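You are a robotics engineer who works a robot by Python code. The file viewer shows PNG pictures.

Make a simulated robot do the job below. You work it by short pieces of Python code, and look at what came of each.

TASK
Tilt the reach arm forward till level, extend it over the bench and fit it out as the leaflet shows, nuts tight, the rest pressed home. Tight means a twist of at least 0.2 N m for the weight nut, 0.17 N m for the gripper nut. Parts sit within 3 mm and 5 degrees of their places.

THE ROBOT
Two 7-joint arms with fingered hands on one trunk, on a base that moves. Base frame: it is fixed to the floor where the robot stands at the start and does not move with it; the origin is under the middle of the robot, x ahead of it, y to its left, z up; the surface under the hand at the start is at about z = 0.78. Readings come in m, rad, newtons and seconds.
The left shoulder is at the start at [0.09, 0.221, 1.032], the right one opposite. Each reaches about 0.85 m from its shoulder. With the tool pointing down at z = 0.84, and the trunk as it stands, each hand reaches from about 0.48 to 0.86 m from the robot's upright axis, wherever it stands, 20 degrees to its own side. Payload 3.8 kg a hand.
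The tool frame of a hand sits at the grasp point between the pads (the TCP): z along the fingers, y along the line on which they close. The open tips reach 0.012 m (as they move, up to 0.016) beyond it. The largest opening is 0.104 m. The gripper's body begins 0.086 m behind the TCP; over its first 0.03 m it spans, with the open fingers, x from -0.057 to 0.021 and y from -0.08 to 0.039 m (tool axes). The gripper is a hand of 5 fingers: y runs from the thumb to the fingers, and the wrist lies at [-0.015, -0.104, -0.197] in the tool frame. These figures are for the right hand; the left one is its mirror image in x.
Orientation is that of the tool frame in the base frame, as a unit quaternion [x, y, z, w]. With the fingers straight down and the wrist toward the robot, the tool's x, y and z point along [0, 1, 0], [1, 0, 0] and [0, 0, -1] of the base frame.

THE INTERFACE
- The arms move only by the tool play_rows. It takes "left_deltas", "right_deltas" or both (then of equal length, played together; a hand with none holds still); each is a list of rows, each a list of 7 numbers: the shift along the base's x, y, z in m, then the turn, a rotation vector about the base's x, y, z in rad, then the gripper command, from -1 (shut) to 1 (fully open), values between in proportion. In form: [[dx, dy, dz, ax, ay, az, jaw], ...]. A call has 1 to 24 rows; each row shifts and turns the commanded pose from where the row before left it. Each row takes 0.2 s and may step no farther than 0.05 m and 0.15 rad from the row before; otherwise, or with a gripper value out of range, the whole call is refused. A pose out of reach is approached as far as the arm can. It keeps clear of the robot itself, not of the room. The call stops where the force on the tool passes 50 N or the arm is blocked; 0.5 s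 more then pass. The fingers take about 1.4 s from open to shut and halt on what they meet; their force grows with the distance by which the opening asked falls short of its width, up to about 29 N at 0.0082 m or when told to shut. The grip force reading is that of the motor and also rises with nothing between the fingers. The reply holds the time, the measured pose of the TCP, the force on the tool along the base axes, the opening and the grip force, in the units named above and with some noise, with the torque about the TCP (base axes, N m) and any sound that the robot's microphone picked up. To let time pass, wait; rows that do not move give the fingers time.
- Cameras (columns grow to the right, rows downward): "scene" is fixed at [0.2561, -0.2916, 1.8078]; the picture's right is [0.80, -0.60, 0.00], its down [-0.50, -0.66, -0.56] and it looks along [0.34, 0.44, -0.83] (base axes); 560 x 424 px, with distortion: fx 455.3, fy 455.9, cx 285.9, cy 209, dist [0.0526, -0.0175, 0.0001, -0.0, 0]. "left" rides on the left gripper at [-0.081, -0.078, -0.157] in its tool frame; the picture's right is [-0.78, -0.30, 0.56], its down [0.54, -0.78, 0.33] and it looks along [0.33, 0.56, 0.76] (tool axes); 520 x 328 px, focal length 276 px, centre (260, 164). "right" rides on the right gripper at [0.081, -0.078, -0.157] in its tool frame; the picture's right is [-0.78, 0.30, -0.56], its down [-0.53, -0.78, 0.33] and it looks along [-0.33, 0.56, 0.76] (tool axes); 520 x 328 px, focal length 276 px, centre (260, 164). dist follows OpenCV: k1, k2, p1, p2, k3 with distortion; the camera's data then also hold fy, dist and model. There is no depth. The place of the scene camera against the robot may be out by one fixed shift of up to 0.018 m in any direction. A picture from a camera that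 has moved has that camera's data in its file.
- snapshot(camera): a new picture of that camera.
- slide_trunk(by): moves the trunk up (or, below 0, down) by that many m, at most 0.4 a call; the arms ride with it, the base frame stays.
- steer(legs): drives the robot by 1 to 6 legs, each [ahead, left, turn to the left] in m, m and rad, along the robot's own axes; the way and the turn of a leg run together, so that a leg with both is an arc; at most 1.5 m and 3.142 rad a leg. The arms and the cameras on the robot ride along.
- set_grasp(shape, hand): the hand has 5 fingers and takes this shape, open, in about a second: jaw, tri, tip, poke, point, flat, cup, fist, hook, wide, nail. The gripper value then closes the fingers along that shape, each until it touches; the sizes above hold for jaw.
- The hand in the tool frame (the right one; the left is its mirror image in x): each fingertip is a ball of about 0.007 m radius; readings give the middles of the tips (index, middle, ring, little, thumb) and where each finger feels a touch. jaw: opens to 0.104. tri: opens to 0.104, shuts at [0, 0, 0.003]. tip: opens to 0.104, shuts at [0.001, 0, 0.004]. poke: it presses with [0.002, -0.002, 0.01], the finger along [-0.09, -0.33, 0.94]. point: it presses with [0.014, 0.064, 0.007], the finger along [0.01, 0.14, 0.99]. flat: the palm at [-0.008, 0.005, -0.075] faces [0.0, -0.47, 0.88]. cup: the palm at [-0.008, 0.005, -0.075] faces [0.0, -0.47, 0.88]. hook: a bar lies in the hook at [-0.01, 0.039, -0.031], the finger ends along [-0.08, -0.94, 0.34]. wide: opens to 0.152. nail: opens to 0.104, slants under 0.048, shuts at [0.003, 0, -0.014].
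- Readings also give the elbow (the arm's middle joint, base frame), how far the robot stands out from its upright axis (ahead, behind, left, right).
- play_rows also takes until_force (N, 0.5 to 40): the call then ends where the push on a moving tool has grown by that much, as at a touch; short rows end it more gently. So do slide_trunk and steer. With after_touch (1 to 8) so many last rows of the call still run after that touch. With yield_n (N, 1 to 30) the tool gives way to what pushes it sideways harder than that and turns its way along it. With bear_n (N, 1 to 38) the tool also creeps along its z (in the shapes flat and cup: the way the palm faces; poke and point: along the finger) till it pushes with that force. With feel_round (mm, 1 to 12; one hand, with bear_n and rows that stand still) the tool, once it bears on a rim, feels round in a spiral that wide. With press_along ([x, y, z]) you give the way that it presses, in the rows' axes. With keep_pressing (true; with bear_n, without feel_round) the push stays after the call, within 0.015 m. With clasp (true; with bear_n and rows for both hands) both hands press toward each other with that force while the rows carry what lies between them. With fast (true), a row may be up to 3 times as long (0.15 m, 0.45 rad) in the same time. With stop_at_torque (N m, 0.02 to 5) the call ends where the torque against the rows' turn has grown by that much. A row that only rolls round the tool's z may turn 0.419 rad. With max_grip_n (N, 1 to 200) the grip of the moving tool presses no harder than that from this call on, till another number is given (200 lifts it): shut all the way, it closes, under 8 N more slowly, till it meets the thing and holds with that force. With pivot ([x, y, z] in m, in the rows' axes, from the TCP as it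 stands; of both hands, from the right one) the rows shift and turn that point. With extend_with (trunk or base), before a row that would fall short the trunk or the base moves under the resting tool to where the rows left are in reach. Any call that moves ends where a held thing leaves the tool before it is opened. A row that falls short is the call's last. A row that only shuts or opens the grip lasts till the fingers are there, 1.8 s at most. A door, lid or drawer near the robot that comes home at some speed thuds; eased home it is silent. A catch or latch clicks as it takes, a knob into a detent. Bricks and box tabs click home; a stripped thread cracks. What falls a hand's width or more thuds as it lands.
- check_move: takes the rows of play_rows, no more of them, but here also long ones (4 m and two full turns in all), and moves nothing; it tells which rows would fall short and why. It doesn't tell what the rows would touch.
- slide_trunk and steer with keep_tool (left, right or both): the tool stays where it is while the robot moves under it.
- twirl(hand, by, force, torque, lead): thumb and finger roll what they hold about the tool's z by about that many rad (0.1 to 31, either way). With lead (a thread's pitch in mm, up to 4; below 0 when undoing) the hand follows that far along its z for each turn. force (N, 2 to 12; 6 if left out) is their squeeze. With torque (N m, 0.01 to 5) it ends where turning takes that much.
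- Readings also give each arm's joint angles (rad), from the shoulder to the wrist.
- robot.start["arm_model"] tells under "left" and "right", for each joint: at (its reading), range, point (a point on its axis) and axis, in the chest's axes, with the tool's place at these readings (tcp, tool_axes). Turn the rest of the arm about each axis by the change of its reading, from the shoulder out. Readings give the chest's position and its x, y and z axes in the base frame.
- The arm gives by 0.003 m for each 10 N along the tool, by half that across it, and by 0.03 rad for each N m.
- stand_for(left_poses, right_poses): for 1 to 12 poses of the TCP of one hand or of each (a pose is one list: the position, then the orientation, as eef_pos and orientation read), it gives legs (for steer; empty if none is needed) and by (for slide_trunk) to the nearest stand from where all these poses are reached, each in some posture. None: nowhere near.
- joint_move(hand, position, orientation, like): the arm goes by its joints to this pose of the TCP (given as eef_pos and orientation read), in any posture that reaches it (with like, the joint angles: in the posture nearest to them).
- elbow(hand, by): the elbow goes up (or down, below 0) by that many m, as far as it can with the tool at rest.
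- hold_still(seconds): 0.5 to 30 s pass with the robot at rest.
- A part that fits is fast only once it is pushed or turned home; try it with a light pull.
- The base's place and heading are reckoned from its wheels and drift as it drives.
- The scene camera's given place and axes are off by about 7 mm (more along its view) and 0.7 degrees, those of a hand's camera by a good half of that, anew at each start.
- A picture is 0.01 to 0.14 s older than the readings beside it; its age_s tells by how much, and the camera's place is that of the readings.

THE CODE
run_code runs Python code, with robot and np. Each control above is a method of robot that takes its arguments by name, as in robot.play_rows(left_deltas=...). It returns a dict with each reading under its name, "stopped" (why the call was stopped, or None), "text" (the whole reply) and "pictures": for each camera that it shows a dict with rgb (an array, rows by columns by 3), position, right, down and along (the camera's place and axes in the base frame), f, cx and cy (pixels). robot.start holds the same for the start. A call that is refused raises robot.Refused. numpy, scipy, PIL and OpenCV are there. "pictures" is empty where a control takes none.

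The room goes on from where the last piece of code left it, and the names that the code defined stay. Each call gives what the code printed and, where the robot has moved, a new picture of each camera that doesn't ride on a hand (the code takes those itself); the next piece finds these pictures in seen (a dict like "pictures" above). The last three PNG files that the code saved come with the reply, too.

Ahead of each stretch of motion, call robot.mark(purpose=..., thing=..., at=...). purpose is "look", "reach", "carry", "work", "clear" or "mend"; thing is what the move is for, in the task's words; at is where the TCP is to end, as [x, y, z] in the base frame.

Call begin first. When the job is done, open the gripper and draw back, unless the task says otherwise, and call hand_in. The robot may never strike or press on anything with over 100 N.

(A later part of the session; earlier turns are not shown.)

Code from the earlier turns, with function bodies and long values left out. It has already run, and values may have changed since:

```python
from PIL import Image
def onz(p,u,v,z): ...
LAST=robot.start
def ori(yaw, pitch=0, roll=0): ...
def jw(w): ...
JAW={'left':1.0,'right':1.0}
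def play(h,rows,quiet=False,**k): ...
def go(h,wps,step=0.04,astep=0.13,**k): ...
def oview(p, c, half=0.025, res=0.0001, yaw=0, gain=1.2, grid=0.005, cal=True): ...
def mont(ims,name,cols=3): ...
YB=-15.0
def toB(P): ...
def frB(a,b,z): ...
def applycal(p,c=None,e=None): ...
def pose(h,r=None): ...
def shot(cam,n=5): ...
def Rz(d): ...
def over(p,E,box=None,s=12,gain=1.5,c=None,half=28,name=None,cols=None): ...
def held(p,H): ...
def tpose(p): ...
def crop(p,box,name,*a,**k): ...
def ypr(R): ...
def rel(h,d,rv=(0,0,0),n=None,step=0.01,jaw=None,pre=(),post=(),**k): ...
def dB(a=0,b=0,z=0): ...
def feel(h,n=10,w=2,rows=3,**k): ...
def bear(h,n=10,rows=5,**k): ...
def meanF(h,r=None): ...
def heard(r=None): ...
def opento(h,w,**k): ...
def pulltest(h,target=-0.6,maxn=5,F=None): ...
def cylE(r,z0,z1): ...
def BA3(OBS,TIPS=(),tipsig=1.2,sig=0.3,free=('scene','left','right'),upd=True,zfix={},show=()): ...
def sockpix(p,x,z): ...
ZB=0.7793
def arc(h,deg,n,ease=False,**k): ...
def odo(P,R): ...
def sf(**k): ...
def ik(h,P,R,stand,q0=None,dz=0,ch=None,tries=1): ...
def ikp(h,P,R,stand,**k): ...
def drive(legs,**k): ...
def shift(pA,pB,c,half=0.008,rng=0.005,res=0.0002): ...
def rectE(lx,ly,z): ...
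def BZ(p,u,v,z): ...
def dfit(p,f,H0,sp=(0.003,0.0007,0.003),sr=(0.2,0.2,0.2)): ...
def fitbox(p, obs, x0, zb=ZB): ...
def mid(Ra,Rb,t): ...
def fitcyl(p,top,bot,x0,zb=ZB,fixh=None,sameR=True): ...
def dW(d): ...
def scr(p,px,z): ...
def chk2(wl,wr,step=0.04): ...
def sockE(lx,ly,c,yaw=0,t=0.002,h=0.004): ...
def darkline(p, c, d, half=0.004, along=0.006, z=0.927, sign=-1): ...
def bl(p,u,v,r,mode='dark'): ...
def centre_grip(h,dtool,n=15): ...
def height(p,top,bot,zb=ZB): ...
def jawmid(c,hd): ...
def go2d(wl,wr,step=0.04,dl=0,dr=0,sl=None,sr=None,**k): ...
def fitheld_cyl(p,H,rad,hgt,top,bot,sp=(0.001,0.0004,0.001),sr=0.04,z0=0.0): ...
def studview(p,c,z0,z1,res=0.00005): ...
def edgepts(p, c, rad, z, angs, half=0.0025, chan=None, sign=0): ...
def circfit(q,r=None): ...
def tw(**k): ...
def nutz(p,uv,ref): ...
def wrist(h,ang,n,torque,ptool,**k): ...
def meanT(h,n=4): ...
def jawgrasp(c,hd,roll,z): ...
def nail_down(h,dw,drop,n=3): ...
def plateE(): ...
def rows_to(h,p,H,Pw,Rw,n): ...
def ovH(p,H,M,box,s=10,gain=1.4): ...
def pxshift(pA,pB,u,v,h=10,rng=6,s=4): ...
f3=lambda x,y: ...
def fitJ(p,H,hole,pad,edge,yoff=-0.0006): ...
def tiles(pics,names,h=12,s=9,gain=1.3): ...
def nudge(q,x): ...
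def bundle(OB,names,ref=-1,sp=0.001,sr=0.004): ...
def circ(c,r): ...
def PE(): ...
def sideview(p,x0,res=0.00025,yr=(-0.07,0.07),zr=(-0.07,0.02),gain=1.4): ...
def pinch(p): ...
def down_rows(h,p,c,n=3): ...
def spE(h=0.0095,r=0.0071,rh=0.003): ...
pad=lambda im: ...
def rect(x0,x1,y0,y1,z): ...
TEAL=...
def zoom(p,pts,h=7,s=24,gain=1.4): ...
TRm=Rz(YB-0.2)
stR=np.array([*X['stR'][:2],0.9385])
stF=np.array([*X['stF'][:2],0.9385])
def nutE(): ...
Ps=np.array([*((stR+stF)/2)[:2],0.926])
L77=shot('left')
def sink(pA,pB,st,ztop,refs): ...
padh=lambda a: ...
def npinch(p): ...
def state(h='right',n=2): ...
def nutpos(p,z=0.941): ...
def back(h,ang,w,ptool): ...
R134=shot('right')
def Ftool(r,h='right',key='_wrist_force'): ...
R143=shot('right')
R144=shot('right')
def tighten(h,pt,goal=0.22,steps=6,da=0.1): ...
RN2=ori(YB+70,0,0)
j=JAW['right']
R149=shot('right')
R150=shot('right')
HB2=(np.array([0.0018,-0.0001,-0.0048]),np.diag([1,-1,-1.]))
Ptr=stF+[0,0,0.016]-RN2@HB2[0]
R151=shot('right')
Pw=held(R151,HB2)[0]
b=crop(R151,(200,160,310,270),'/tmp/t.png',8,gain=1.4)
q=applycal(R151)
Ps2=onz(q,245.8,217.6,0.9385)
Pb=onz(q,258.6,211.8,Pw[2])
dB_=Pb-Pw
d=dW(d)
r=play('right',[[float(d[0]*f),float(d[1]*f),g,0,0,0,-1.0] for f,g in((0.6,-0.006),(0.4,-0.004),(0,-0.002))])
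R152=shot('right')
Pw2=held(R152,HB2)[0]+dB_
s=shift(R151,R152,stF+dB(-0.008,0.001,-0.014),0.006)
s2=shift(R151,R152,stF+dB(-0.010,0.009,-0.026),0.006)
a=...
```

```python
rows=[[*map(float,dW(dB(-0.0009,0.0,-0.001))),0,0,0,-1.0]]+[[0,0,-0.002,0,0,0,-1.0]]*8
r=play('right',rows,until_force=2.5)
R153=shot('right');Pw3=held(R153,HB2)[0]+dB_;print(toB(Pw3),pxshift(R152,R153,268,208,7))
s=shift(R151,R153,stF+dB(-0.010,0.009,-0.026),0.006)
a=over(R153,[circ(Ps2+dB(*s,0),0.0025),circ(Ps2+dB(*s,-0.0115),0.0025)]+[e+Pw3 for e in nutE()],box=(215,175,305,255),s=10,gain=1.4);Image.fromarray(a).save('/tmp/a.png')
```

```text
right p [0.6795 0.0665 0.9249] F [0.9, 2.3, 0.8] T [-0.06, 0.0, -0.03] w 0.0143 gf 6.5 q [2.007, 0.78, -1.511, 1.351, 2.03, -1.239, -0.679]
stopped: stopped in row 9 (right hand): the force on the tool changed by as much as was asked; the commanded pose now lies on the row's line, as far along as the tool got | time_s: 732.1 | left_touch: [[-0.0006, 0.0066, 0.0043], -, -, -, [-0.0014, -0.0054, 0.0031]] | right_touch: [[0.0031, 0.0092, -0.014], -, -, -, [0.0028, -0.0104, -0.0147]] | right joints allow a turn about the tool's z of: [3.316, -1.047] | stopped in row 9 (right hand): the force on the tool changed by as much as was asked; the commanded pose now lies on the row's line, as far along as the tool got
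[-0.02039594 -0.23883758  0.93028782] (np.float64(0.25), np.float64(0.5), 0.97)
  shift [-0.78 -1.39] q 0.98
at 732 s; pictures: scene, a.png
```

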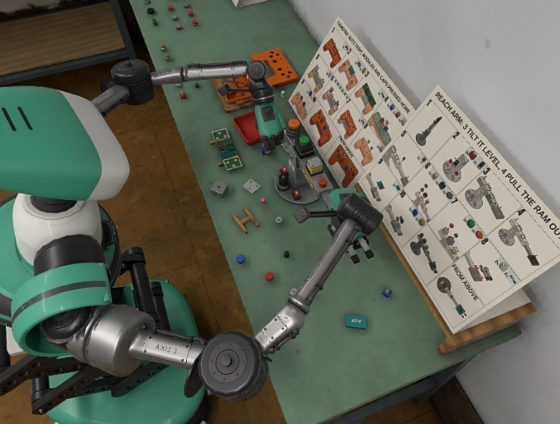

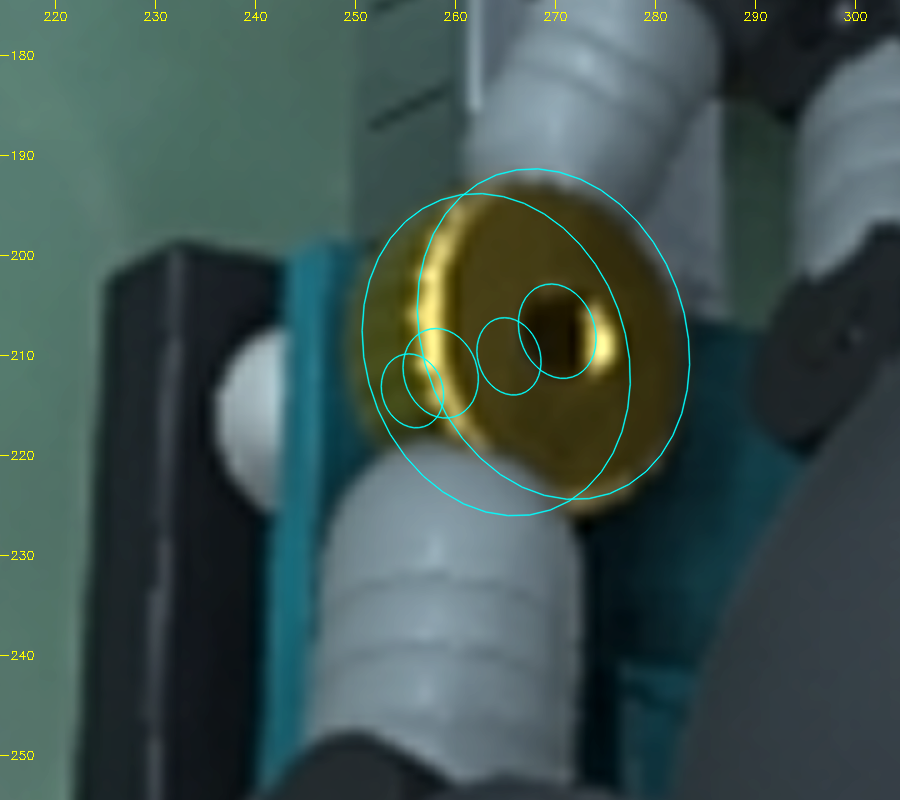

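```python
robot.mark(purpose='work',thing='second brass gripper nut',at=[float(v) for v in stF+[0,0,-0.0165]])
r=tw(hand='right',by=14,lead=0.8)
R154=shot('right')
refsF=[(stF+dB(-0.010,0.009,-0.026),0.006),(stF+dB(-0.008,-0.012,-0.013),0.005)]
sink(R153,R154,stF,0.9445,refsF[:1])
mont([crop(p,(215,170,305,260),'/tmp/t.png',8,gain=1.5) for p in (R153,R154)],'/tmp/a.png')
```

```text
{'stopped': None, 'time_s': 775.9, 'right_eef_pos': [0.6809, 0.0665, 0.9242], 'right_orientation': [0.303, 0.953, -0.001, -0.002], 'right_wrist_force': [-0.3, -0.6, 0.8], 'right_ft_torque': [0.02, 0.02, 0.04], 'right_gripper_width': 0.0206, 'right_finger_force': 0.1, 'right_fingertips': [[0.009, 0.018, -0.0134], [-0.0089, -0.003, -0.0511], [-0.0249, -0.0057, -0.0583], [-0.0363, -0.0073, -0.0636], [-0.0025, -0.018, -0.0147]], 'right_joint angles': [2.004, 0.782, -1.511, 1.351, 2.03, -1.236, -0.682], 'fingers rolled': 13.963, 'strokes': 22} []
  shift [-0.46 -0.17] q 0.99
  shift [-1.65 -0.71] q 0.97
nut height change -1.66 mm, sideways -0.00
at 776 s; pictures: scene, a.png
```

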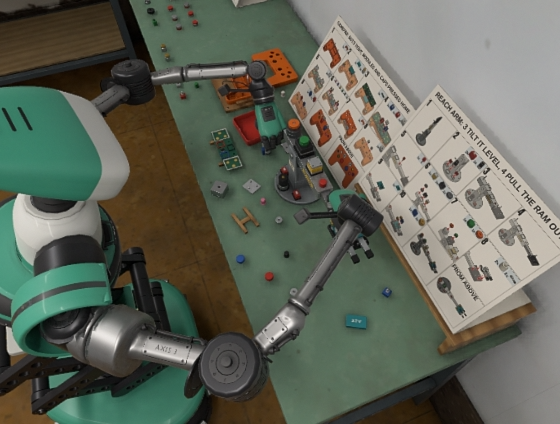

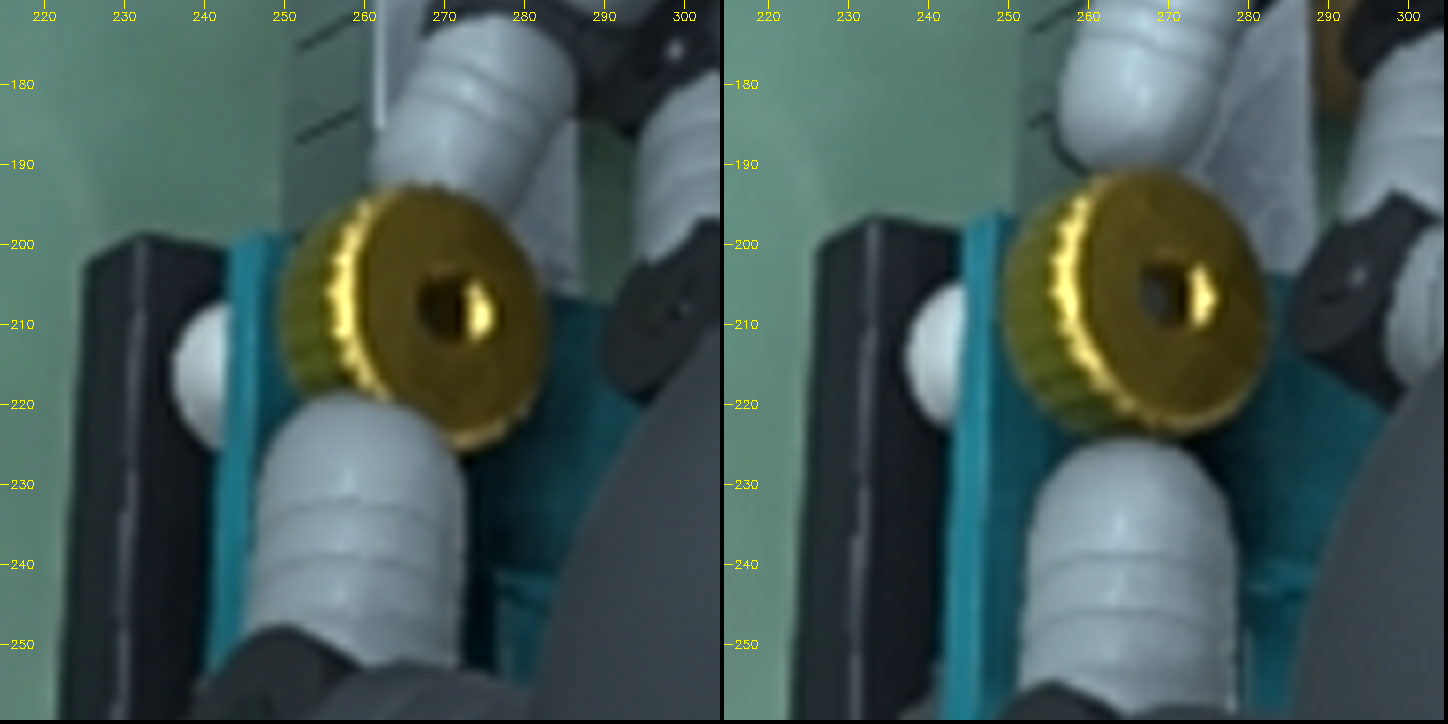

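```python
r=tw(hand='right',by=14,lead=0.7)
R155=shot('right')
sink(R153,R155,stF,0.9445,refsF[:1]);sink(R154,R155,stF,0.943,refsF[:1])
mont([crop(p,(215,170,305,260),'/tmp/t.png',8,gain=1.5) for p in (R154,R155)],'/tmp/a.png')
```

```text
{'stopped': None, 'time_s': 821.6, 'right_eef_pos': [0.682, 0.0674, 0.9226], 'right_orientation': [0.303, 0.953, -0.001, -0.002], 'right_wrist_force': [0.0, -0.7, 0.4], 'right_mean force': [0.61, 0.59, 0.04], 'right_ft_torque': [0.04, -0.01, -0.01], 'right_gripper_width': 0.0217, 'right_finger_force': 0.0, 'right_fingertips': [[0.009, 0.0171, -0.0144], [-0.0089, -0.003, -0.0511], [-0.0249, -0.0057, -0.0583], [-0.0364, -0.0064, -0.0634], [-0.0034, -0.0167, -0.0147]], 'right_joint angles': [2.0, 0.784, -1.511, 1.353, 2.028, -1.234, -0.682], 'fingers rolled': 13.98, 'strokes': 22} []
  shift [0.65 1.53] q 0.99
  shift [-1.4  0.4] q 0.94
nut height change -2.95 mm, sideways -0.18
  shift [0.97 1.68] q 1.00
  shift [0.26 1.11] q 0.95
nut height change -1.10 mm, sideways -0.22
at 822 s; pictures: scene, a.png
```

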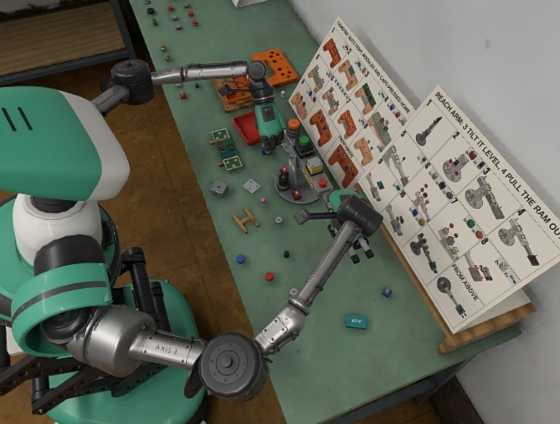

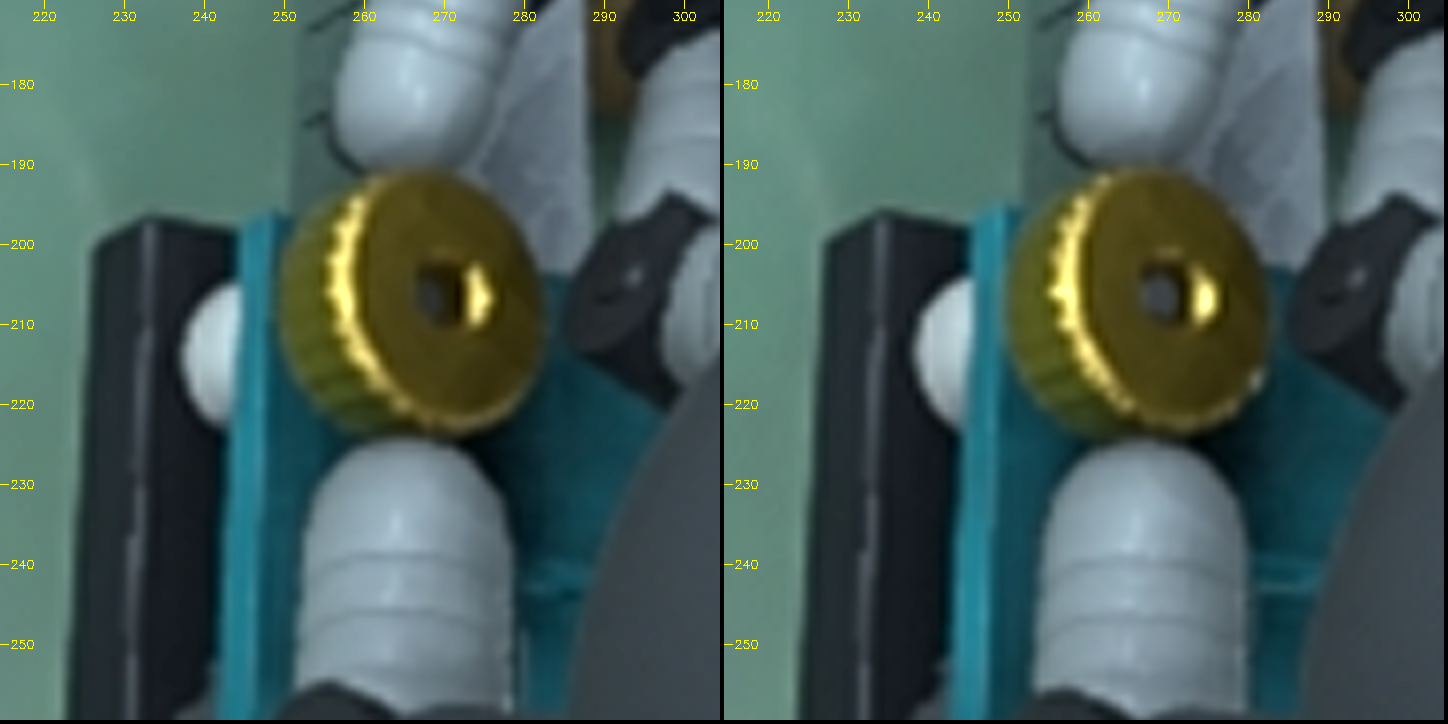

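```python
def nutzoom(p,z=0.941):
    pc_=npinch(p);return oview(p,np.array([*pc_[:2],z]),half=0.0125,res=0.00005,yaw=YB+ypr(tpose(p)[1])[0],gain=2.0,grid=0.0025)
print(toB(npinch(R155)),toB(npinch(R134)),toB(npinch(R143)))
Image.fromarray(np.concatenate([nutzoom(R134),nutzoom(R143),nutzoom(R154),nutzoom(R155)],1)).save('/tmp/a.png')
```

```text
[-0.0210351  -0.23984642  0.93775144] [ 0.02615392 -0.2369529   0.93633947] [ 0.02775974 -0.24044409  0.93828731]
at 822 s; pictures: a.png
```

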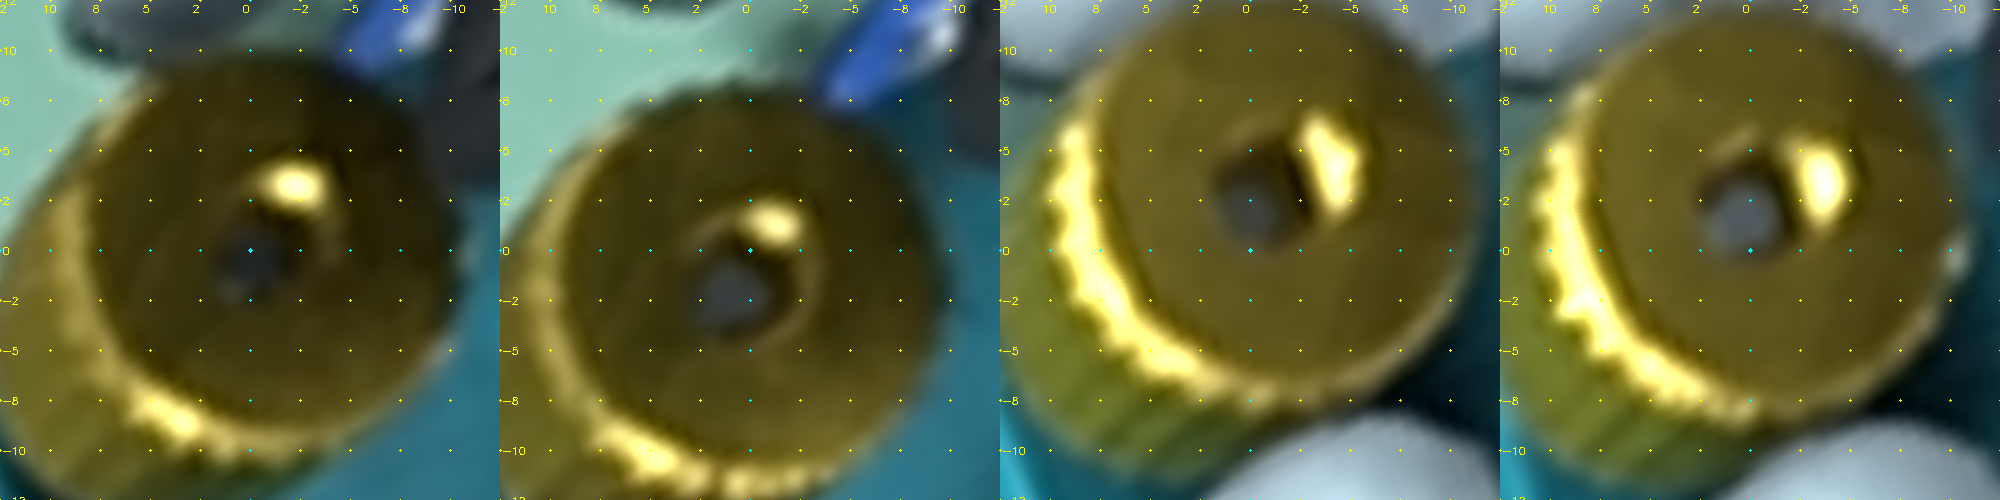

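```python
psi=ypr(tpose(R155)[1])[0];j=jw(0.028)
d=dW(Rz(YB+psi)@np.array([0.0020,-0.0005,-0.0006]))
r=play('right',[[*map(float,d/2),0,0,0,j]]*2)
R156=shot('right');print(toB(npinch(R156)),R156['tips'][[0,4]])
mont([nutpos(R144),nutpos(R156)],'/tmp/a.png')
```

```text
right p [0.6811 0.0667 0.9215] F [-1.1, 0.0, 0.5] T [0.03, 0.01, 0.02] w 0.0279 gf 0.2 q [1.998, 0.777, -1.511, 1.347, 2.028, -1.232, -0.682]
stopped: None | time_s: 822.4 | left_touch: [[-0.0006, 0.0069, 0.0026], -, -, -, [-0.0014, -0.0061, 0.0019]] | right joints allow a turn about the tool's z of: [3.316, -1.047]
[-0.01889434 -0.2381228   0.93645343] [[ 0.0017  0.0213 -0.014 ]
 [ 0.0025 -0.0215 -0.0146]]
at 822 s; pictures: scene, a.png
```

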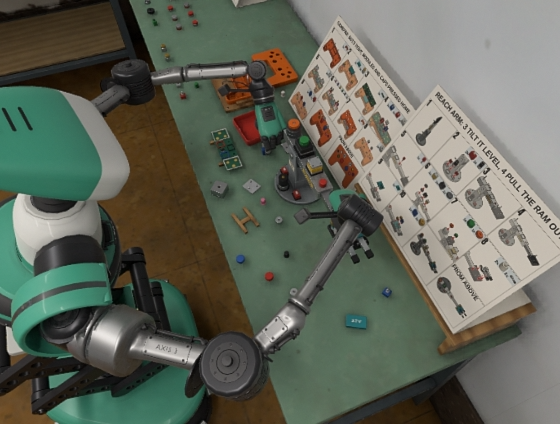

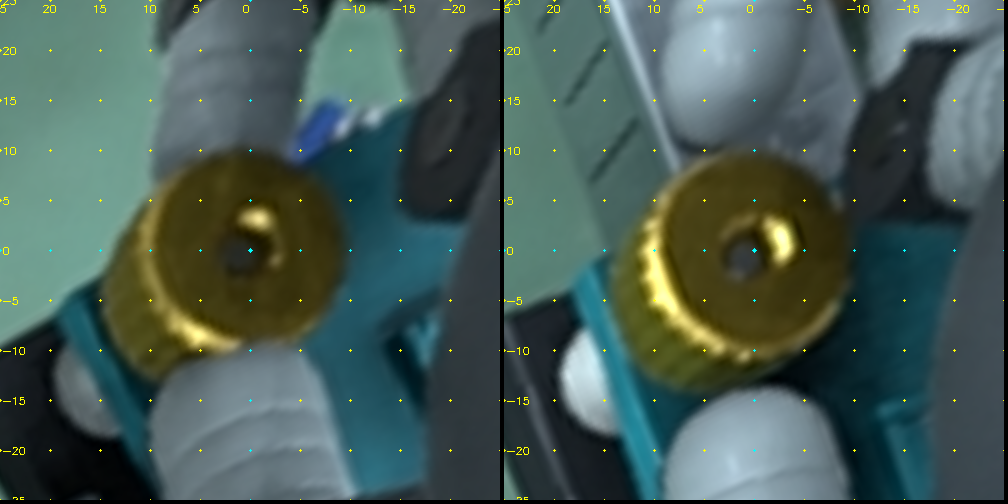

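```python
d=dW(Rz(YB+psi)@np.array([0.0,0.0006,0.0]))
r=play('right',[[*map(float,d),0,0,0,JAW['right']]]+[[0]*6+[-1]]*3,max_grip_n=9)
r=play('right',[[0]*6+[-1]]*2,max_grip_n=28)
F=Ftool(r,key='_mean force');print('F',np.round(F,1),'Tz',r['right_ft_torque'][2],r['right_finger_force'],r['right_fingertips'][0],r['right_fingertips'][4])
R157=shot('right')
if abs(F[0])<3.5: r=tighten('right',(0.0025,-0.001,-0.015),goal=0.2,steps=2)
R158=shot('right');mont([nutpos(R157),nutpos(R158)],'/tmp/a.png')
```

```text
right p [0.6798 0.0663 0.9218] F [-0.9, -2.2, -0.3] T [0.03, 0.01, -0.03] w 0.0142 gf 8.6 q [1.998, 0.78, -1.511, 1.353, 2.026, -1.23, -0.681]
stopped: None | time_s: 824.4 | left_mean force: [-0.29, 0.08, 0.11] | left_touch: [[-0.001, 0.0057, 0.0034], -, -, -, [0.0, -0.0068, 0.0019]] | right_mean force: [-0.67, -1.03, 0.09] | right_touch: [[0.0027, 0.0097, -0.014], -, -, -, [0.0025, -0.011, -0.0143]] | right joints allow a turn about the tool's z of: [3.316, -1.047]
right p [0.6801 0.0664 0.9217] F [-0.6, -2.3, -0.3] T [0.06, -0.02, 0.03] w 0.012 gf 28.6 q [1.998, 0.78, -1.511, 1.353, 2.026, -1.23, -0.681]
stopped: None | time_s: 825.1 | left_mean force: [0.11, 0.13, 0.13] | left_touch: [[-0.0015, 0.0054, 0.003], -, -, -, [0.0006, -0.007, 0.0032]] | right_mean force: [-0.83, -1.89, -0.1] | right_touch: [[0.0045, 0.0098, -0.0146], -, -, -, [0.0025, -0.0113, -0.0158]] | right joints allow a turn about the tool's z of: [3.316, -1.047]
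F [-0.4 -2.   0.1] Tz 0.03 28.6 [0.0028, 0.0119, -0.0144] [0.003, -0.0151, -0.015]
0 t 825.9 Tz 0.03 F [ 1.1 -1.8  0.5] tips [[3.6, 13.4, -13.9], [1.9, -15.1, -14.8]] touch [[3.0, 9.2, -13.6], [2.1, -10.2, -14.7]] None []
1 t 826.7 Tz 0.09 F [ 1.6 -1.  -0.9] tips [[3.6, 13.4, -13.9], [1.1, -15.0, -15.5]] touch [[2.8, 9.4, -14.3], [2.0, -10.1, -15.3]] None []
at 827 s; pictures: scene, a.png
```

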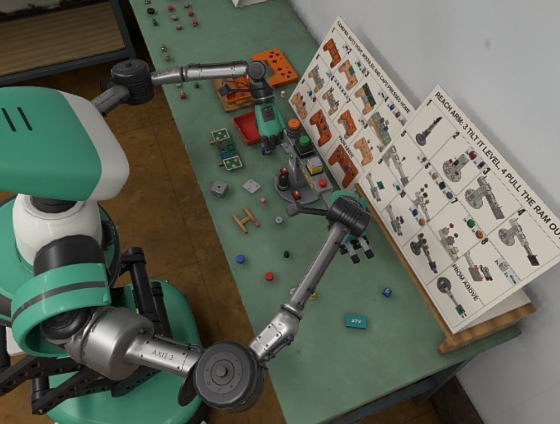

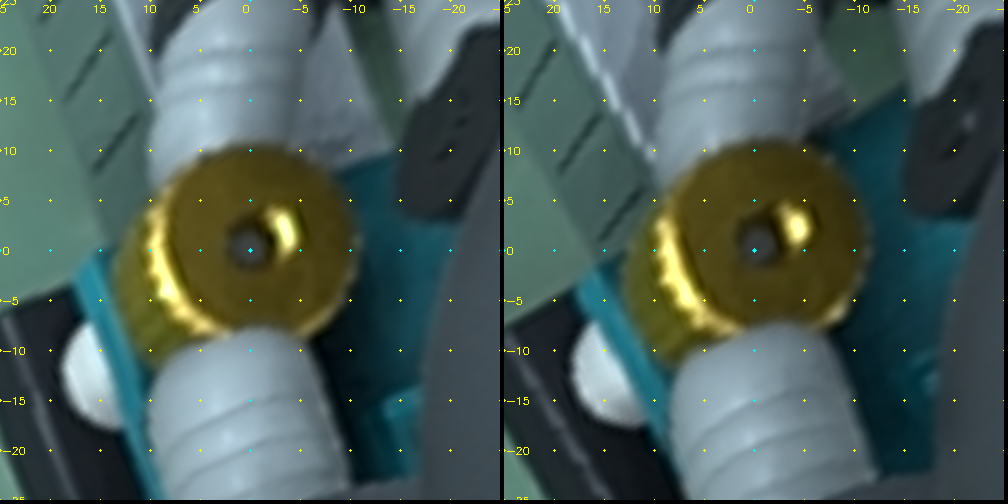

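```python
r=tighten('right',(0.002,-0.0005,-0.015),goal=0.215,steps=5,da=0.09)
r=play('right',[[0]*6+[jw(0.029)]]*2)
print(r['right_fingertips'][0],r['right_fingertips'][4],r.get('right_touch'),heard())
R159=shot('right');mont([nutpos(R158),nutpos(R159)],'/tmp/a.png')
```

```text
0 t 827.5 Tz 0.12 F [ 1.7 -1.6 -0.3] tips [[4.4, 12.5, -13.4], [1.1, -15.0, -15.5]] touch [[3.0, 8.9, -13.1], [1.4, -9.8, -14.9]] None []
1 t 828.2 Tz 0.09 F [-0.1 -3.2 -0.6] tips [[4.4, 12.5, -13.4], [-0.3, -15.3, -14.7]] touch [[3.2, 9.3, -12.7], [1.2, -10.8, -15.1]] None []
2 t 829.7 Tz 0.16 F [ 0.2 -5.3 -1.7] tips [[4.1, 13.2, -12.7], [1.1, -15.4, -14.8]] touch [[2.8, 9.3, -12.9], [2.3, -9.3, -14.9]] None []
3 t 830.6 Tz 0.17 F [-1.5 -4.7 -1.6] tips [[3.1, 13.2, -13.0], [2.7, -14.9, -15.0]] touch [[3.2, 8.2, -13.0], [3.7, -10.1, -15.1]] None []
4 t 831.4 Tz 0.24 F [-1.  -4.  -1.2] tips [[3.1, 13.2, -13.0], [2.7, -14.9, -15.0]] touch [[2.6, 8.6, -13.0], [4.9, -11.1, -15.4]] None []
right p [0.6802 0.0651 0.922 ] F [-0.1, 0.1, -0.3] T [-0.03, 0.04, 0.0] w 0.03 gf 0.0 q [2.108, 0.888, -1.646, 1.658, 1.613, -1.042, 0.209]
stopped: None | time_s: 833.5 | left_mean force: [-0.14, -0.22, 0.4] | left_touch: [[0.001, 0.0017, 0.0057], -, -, -, [0.0108, -0.0045, 0.002]] | right_mean force: [-0.34, -0.29, 0.7] | right joints allow a turn about the tool's z of: [2.618, -1.571]
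[0.0024, 0.0223, -0.0134] [0.0013, -0.0223, -0.0153] None []
at 833 s; pictures: scene, a.png
```

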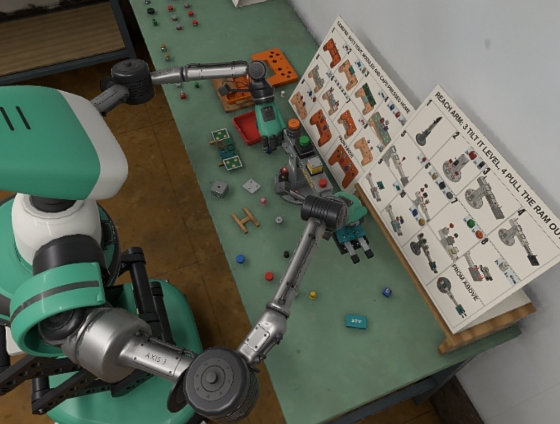

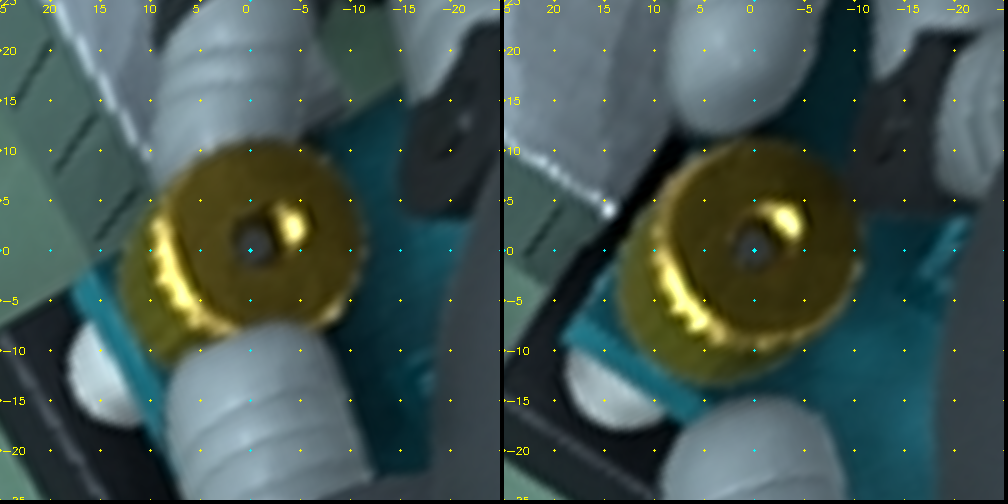

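```python
L80=shot('left');print(LAST['left_fingertips'][0],LAST['left_fingertips'][4],LAST['left_gripper_width'],LAST['left_finger_force'],LAST['left_wrist_force'])
ims=[]
for p in (L77,L80):
    pc_=pinch(p);ims.append(oview(p,np.array([*pc_[:2],ZB+0.020]),half=0.035,res=0.0001,yaw=YB-93.5,gain=1.5))
mont(ims,'/tmp/a.png')
```

```text
[-0.0036, 0.0, 0.0031] [0.0136, -0.0045, 0.0014] 0.0001 9.8 [-0.1, 0.7, 0.6]
at 833 s; pictures: a.png
```

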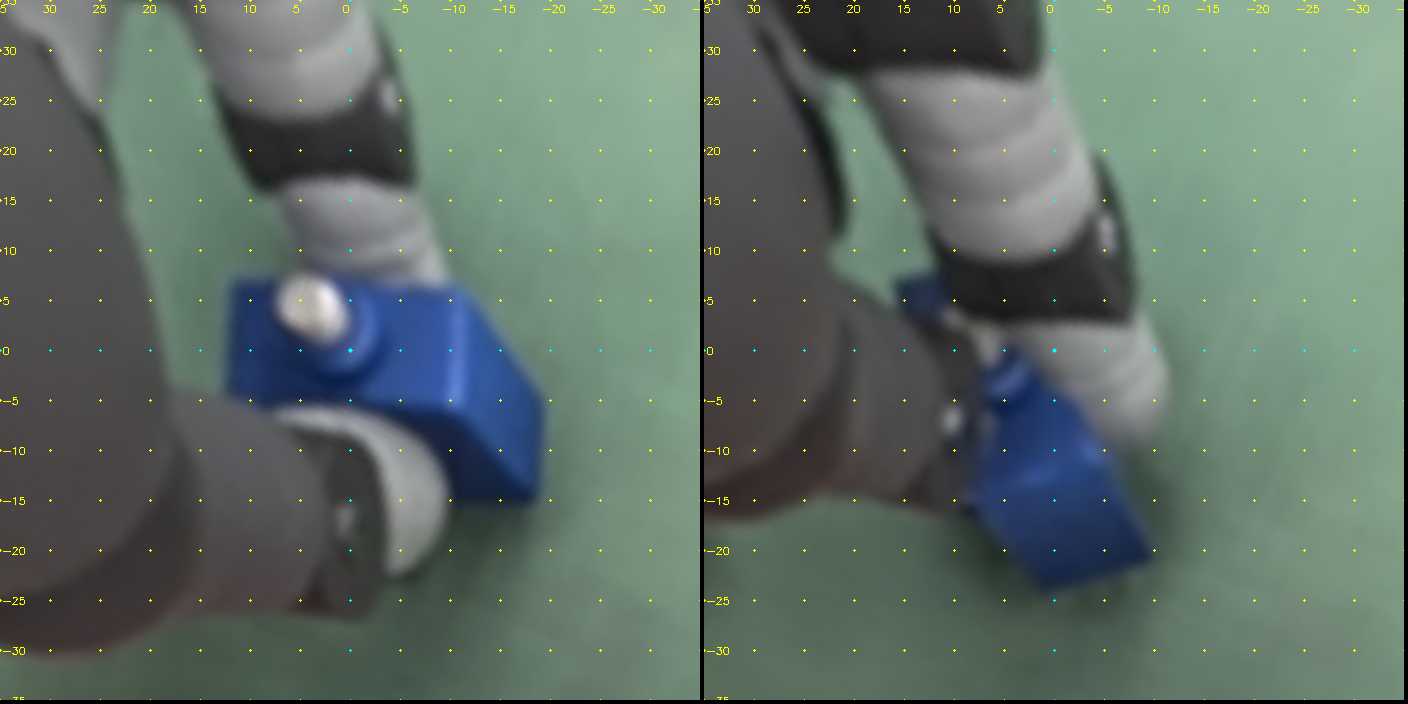

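```python
robot.mark(purpose='mend',thing='blue servo',at=[float(v) for v in pose('left')[0]])
r=play('left',[[0]*6+[jw(0.006)]]*2)
L81=shot('left');print(LAST['left_fingertips'][0],LAST['left_fingertips'][4],LAST['left_gripper_width'],LAST['left_finger_force'],LAST.get('left_touch'),heard())
ims=[]
for p in (L80,L81):
    pc_=pinch(p);ims.append(oview(p,np.array([*pc_[:2],ZB+0.020]),half=0.035,res=0.0001,yaw=YB-93.5,gain=1.5))
mont(ims,'/tmp/a.png')
```

```text
left p [0.7498 0.4392 0.7976] F [-0.5, -0.2, 0.3] T [0.02, -0.01, 0.0] w 0.0094 gf 10.1 q [1.564, 0.853, -1.21, 1.262, 1.969, -1.44, -1.276]
stopped: None | time_s: 835.0 | left_mean force: [0.09, 0.12, 0.49] | left_touch: [[-0.0008, 0.0068, 0.003], -, -, -, [-0.0002, -0.006, 0.0016]] | right_mean force: [-0.05, -0.11, -0.07] | left joints allow a turn about the tool's z of: [1.745, -4.014]
[-0.0012, 0.0086, 0.0041] [-0.001, -0.0091, 0.0024] 0.0094 10.1 [[-0.0008, 0.0068, 0.003], None, None, None, [-0.0002, -0.006, 0.0016]] []
at 835 s; pictures: scene, a.png
```

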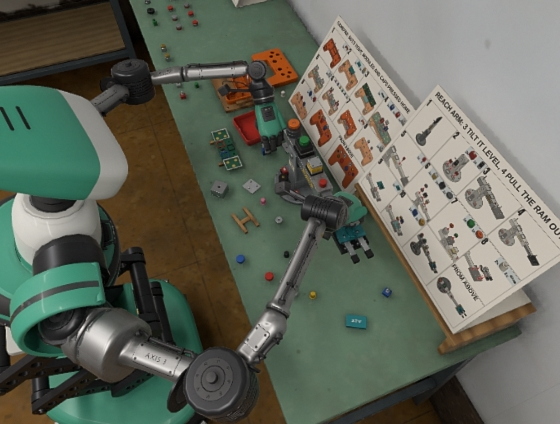

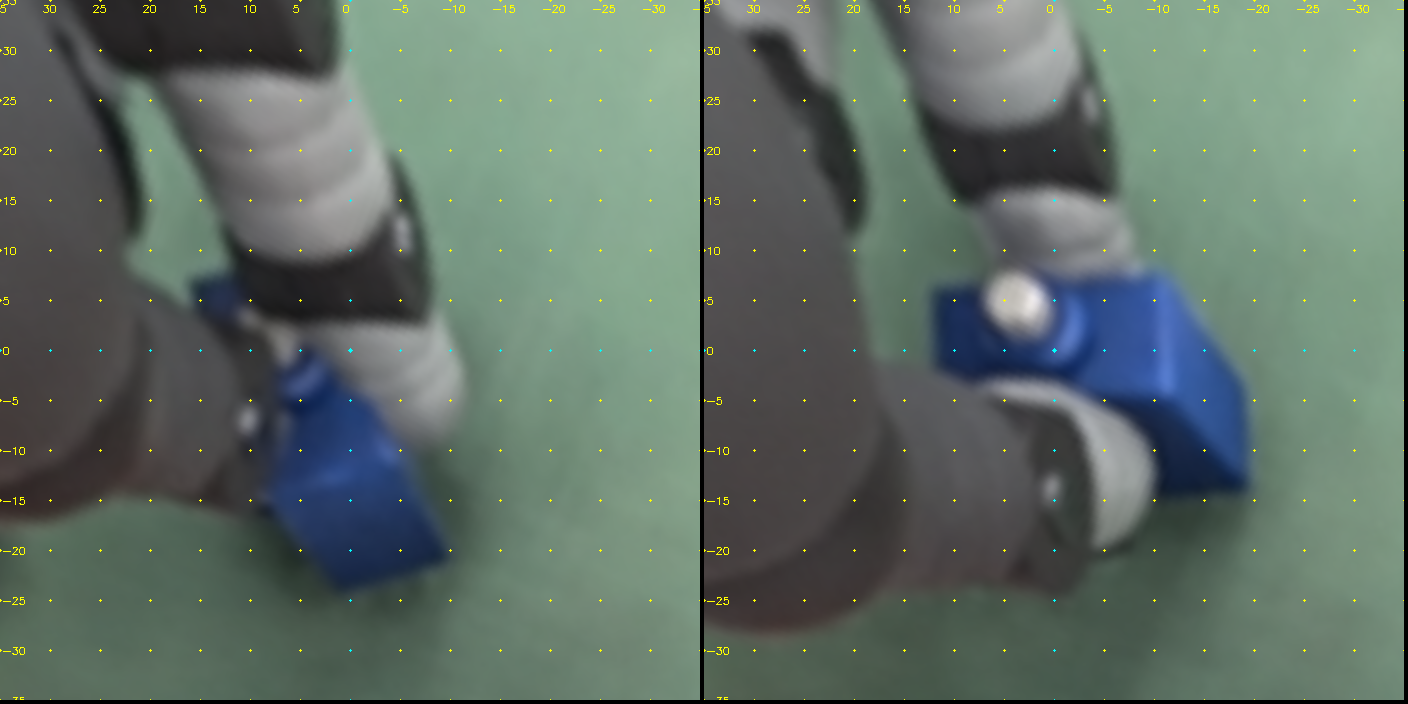

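```python
j=jw(0.029)
t,R_=tpose(R159);c2=npinch(R159)+Rz(YB+ypr(R_)[0])@np.array([0.0007,-0.0005,0]);print('front nut',toB(c2))
c1=c2+(stR-stF);RN1=ori(YB-36,0,0)
g1=np.array([*c1[:2],0])-RN1@np.array([0.0023,-0.001,0]);g1[2]=t[2]
robot.mark(purpose='work',thing='rear brass gripper nut',at=[float(v) for v in g1])
r=play('right',[[0,0,0.008,0,0,0,j],[0,0,0.014,0,0,0,j]],until_force=4)
P0,R0=pose('right');off=t-pose('right')[0];off[2]=0
r=go('right',[(g1-off+[0,0,0.024],RN1,j)],step=0.01)
R160=shot('right');print(toB(npinch(R160)),ypr(tpose(R160)[1]))
pc_=npinch(R160);a=oview(R160,np.array([*pc_[:2],0.941]),half=0.05,res=0.000125,yaw=YB-36,gain=1.5);Image.fromarray(a).save('/tmp/a.png')
```

```text
front nut [-0.02022283 -0.23981332  0.9372006 ]
right p [0.6798 0.066  0.9441] F [1.2, 0.2, 0.3] T [0.05, 0.01, 0.0] w 0.0296 gf 0.0 q [2.135, 0.873, -1.62, 1.637, 1.628, -1.087, 0.213]
stopped: None | time_s: 836.3 | left_touch: [[-0.0002, 0.007, 0.0035], -, -, -, [-0.0006, -0.0065, 0.0015]] | right joints allow a turn about the tool's z of: [2.618, -1.571]
right p [0.7211 0.0541 0.9468] F [1.0, -0.3, 0.2] T [0.02, -0.04, 0.0] w 0.0296 gf 0.0 q [2.215, 0.506, -1.766, 1.41, 1.243, -1.555, 1.501]
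stopped: None | time_s: 839.0 | left_touch: [[-0.0021, 0.0072, 0.0029], -, -, -, [-0.0016, -0.0069, 0.0022]] | right joints allow a turn about the tool's z of: [1.047, -2.269]
[ 0.02773269 -0.23624618  0.96268833] [-36.2  -0.2   0.3]
at 839 s; pictures: scene, a.png
```

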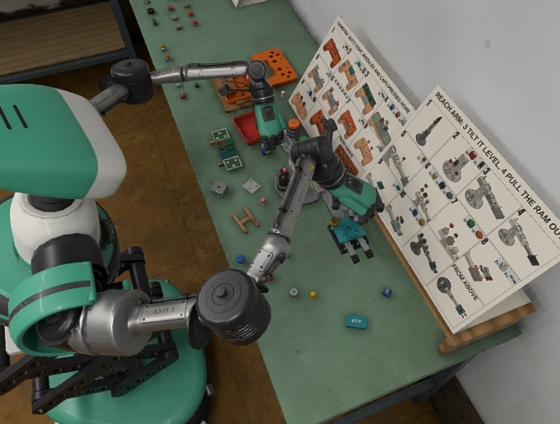

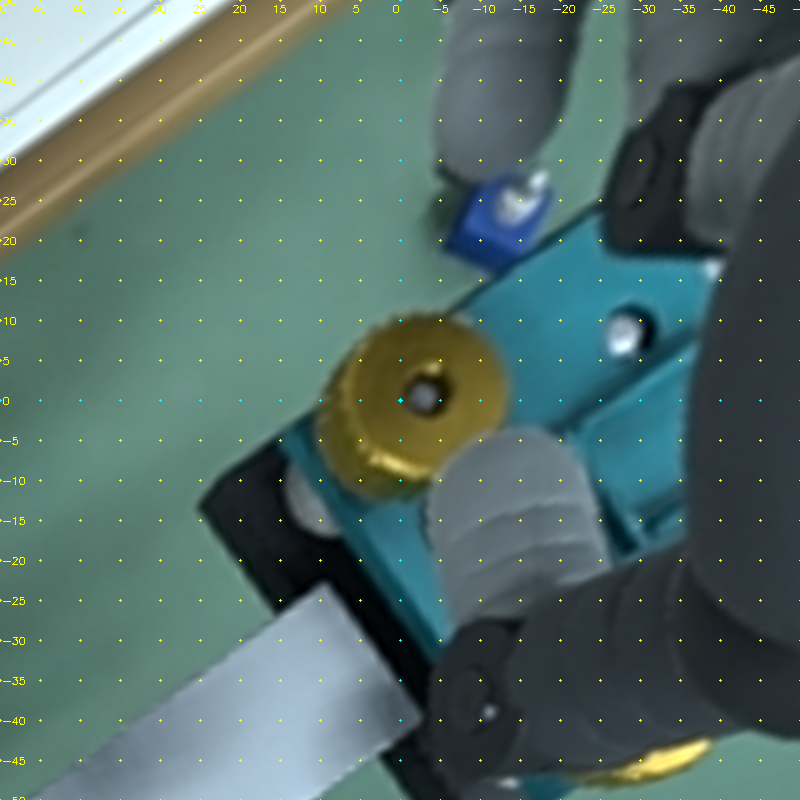

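```python
psi=-36.2;j=JAW['right']
d=dW(Rz(YB+psi)@np.array([0.0007,-0.0025,0]))
r=play('right',[[float(d[0]),float(d[1]),-0.008,0,0,0,j],[0,0,-0.009,0,0,0,j]])
r=play('right',[[0,0,-0.0026,0,0,0,j]]*3,until_force=2.5)
R161=shot('right');print(toB(npinch(R161)));mont([nutpos(R157),nutpos(R161)],'/tmp/a.png')
```

```text
right p [0.7207 0.0521 0.9302] F [0.5, -0.2, -0.3] T [0.02, 0.05, 0.0] w 0.0296 gf 0.0 q [2.218, 0.518, -1.808, 1.438, 1.246, -1.522, 1.525]
stopped: None | time_s: 839.9 | left_touch: [[-0.0014, 0.0067, 0.0024], -, -, -, [-0.0017, -0.0052, 0.0014]] | right joints allow a turn about the tool's z of: [1.047, -2.269]
right p [0.7218 0.0507 0.9228] F [-0.7, 0.0, -0.1] T [0.03, 0.01, 0.03] w 0.0296 gf 0.2 q [2.208, 0.522, -1.81, 1.447, 1.236, -1.515, 1.536]
stopped: None | time_s: 841.4 | left_touch: [[-0.0014, 0.0059, 0.0026], -, -, -, [-0.0021, -0.008, 0.0021]] | right joints allow a turn about the tool's z of: [1.222, -2.443]
[ 0.02707197 -0.238577    0.93780503]
at 841 s; pictures: scene, a.png
```

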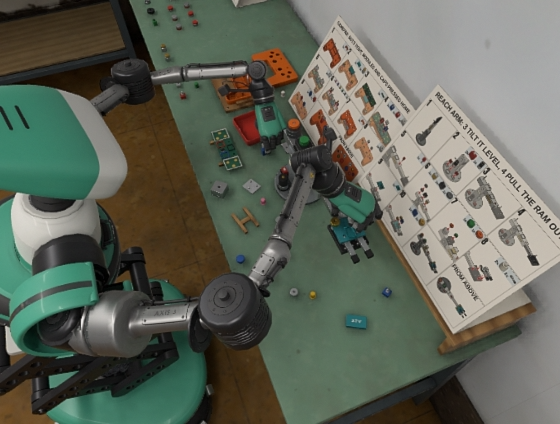

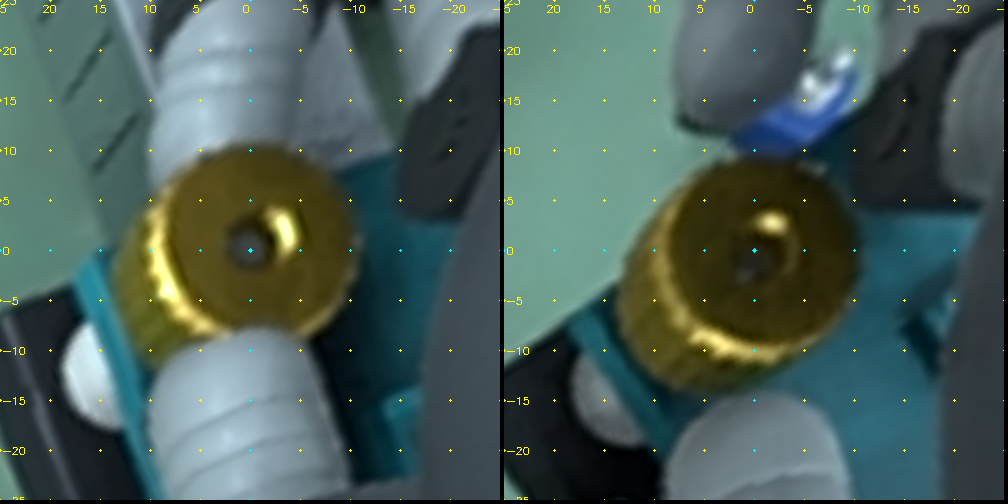

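```python
d=dW(Rz(YB+psi)@np.array([-0.0005,0.0,-0.0005]))
r=play('right',[[*map(float,d),0,0,0,JAW['right']]]+[[0]*6+[-1]]*3,max_grip_n=9)
r=play('right',[[0]*6+[-1]]*2,max_grip_n=29)
F=Ftool(r,key='_mean force');print('F',np.round(F,1),'Tz',r['right_ft_torque'][2],r['right_finger_force'],r['right_fingertips'][0],r['right_fingertips'][4])
if abs(F[0])<2.5:
    r=tighten('right',(0.0022,-0.001,-0.015),goal=0.215,steps=6,da=0.09)
    r=play('right',[[0]*6+[jw(0.029)]]*2)
    print(r['right_fingertips'][0],r['right_fingertips'][4],r.get('right_touch'),heard())
R162=shot('right');mont([nutpos(R161),nutpos(R162)],'/tmp/a.png')
```

```text
right p [0.7201 0.0524 0.9224] F [-1.5, 1.6, -0.2] T [-0.01, -0.03, 0.04] w 0.0133 gf 8.8 q [2.208, 0.524, -1.81, 1.452, 1.234, -1.515, 1.539]
stopped: None | time_s: 843.5 | left_mean force: [-0.13, 0.03, -0.15] | left_touch: [[-0.0014, 0.0066, 0.0036], -, -, -, [-0.0015, -0.0057, 0.0015]] | right_mean force: [-0.77, 0.42, 0.04] | right_touch: [[0.0027, 0.0088, -0.0128], -, -, -, [0.0026, -0.0115, -0.0146]] | right joints allow a turn about the tool's z of: [1.222, -2.269]
right p [0.7204 0.0523 0.9222] F [-0.8, 1.2, 0.5] T [-0.05, -0.03, 0.05] w 0.0117 gf 28.9 q [2.208, 0.524, -1.81, 1.45, 1.234, -1.515, 1.539]
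stopped: None | time_s: 844.3 | left_mean force: [0.16, 0.19, 0.09] | left_touch: [[-0.0017, 0.0071, 0.0028], -, -, -, [-0.0021, -0.0061, 0.0022]] | right_mean force: [-1.17, 0.28, 0.04] | right_touch: [[0.0033, 0.0085, -0.0139], -, -, -, [0.003, -0.0105, -0.0157]] | right joints allow a turn about the tool's z of: [1.222, -2.269]
F [-0.7 -0.9 -0. ] Tz 0.05 28.9 [0.0032, 0.0124, -0.0134] [0.0017, -0.0154, -0.0154]
0 t 845.0 Tz 0.11 F [ 0.2 -1.9 -0.8] tips [[3.2, 12.4, -13.4], [0.5, -15.1, -15.0]] touch [[1.9, 9.3, -13.6], [2.4, -10.8, -15.1]] None []
1 t 845.7 Tz -0.02 F [-3.6 -1.3 -1.3] tips [[3.2, 12.4, -13.4], [2.0, -15.3, -14.5]] touch [[4.6, 8.8, -14.2], [3.4, -10.7, -15.0]] None []
right p [0.7182 0.0514 0.9218] F [0.0, 0.1, 0.6] T [0.04, -0.01, -0.03] w 0.0294 gf 0.0 q [2.196, 0.461, -1.808, 1.382, 1.246, -1.623, 1.676]
stopped: None | time_s: 847.8 | left_mean force: [-0.02, 0.1, 0.56] | left_touch: [[0.0, 0.0067, 0.003], -, -, -, [-0.001, -0.0056, 0.0029]] | right_mean force: [-1.36, 0.02, 0.49] | right joints allow a turn about the tool's z of: [1.047, -2.618]
[0.0024, 0.0215, -0.0135] [0.0021, -0.0228, -0.0154] None []
at 849 s; pictures: scene, a.png
```

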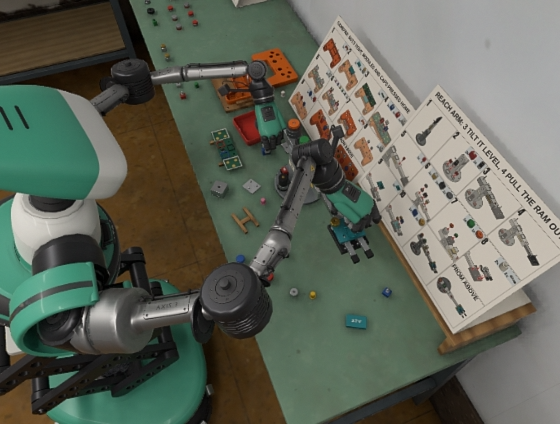

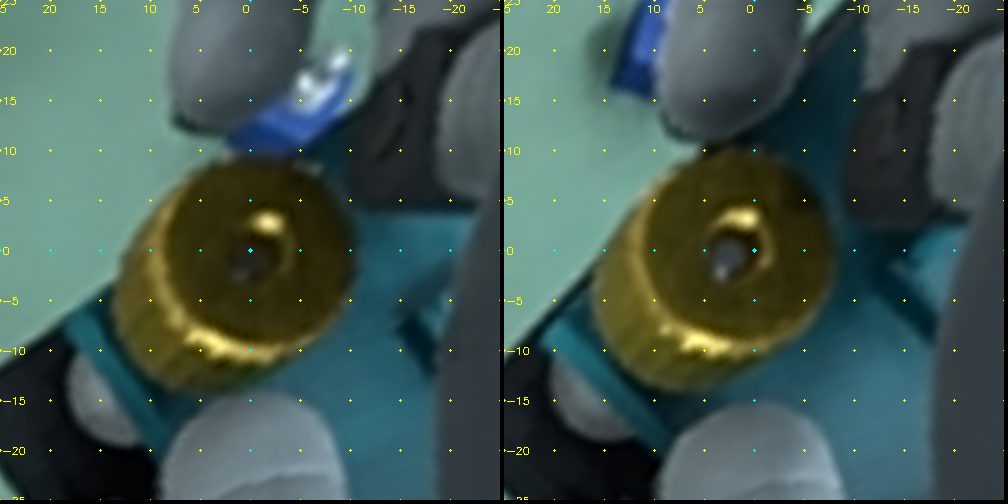

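```python
psi=ypr(tpose(R162)[1])[0];print(psi)
d=dW(Rz(YB+psi)@np.array([-0.0003,0.0014,0.0]))
r=play('right',[[*map(float,d),0,0,0,JAW['right']]])
R163=shot('right');print(toB(npinch(R163)));mont([nutpos(R161),nutpos(R163)],'/tmp/a.png')
```

```text
-46.4
right p [0.721  0.0538 0.9201] F [0.4, 0.3, -0.4] T [-0.01, 0.01, 0.0] w 0.0294 gf 0.1 q [2.192, 0.45, -1.806, 1.365, 1.246, -1.621, 1.672]
stopped: None | time_s: 850.7 | right joints allow a turn about the tool's z of: [1.047, -2.443]
[ 0.02670972 -0.23656482  0.93513767]
at 851 s; pictures: scene, a.png
```

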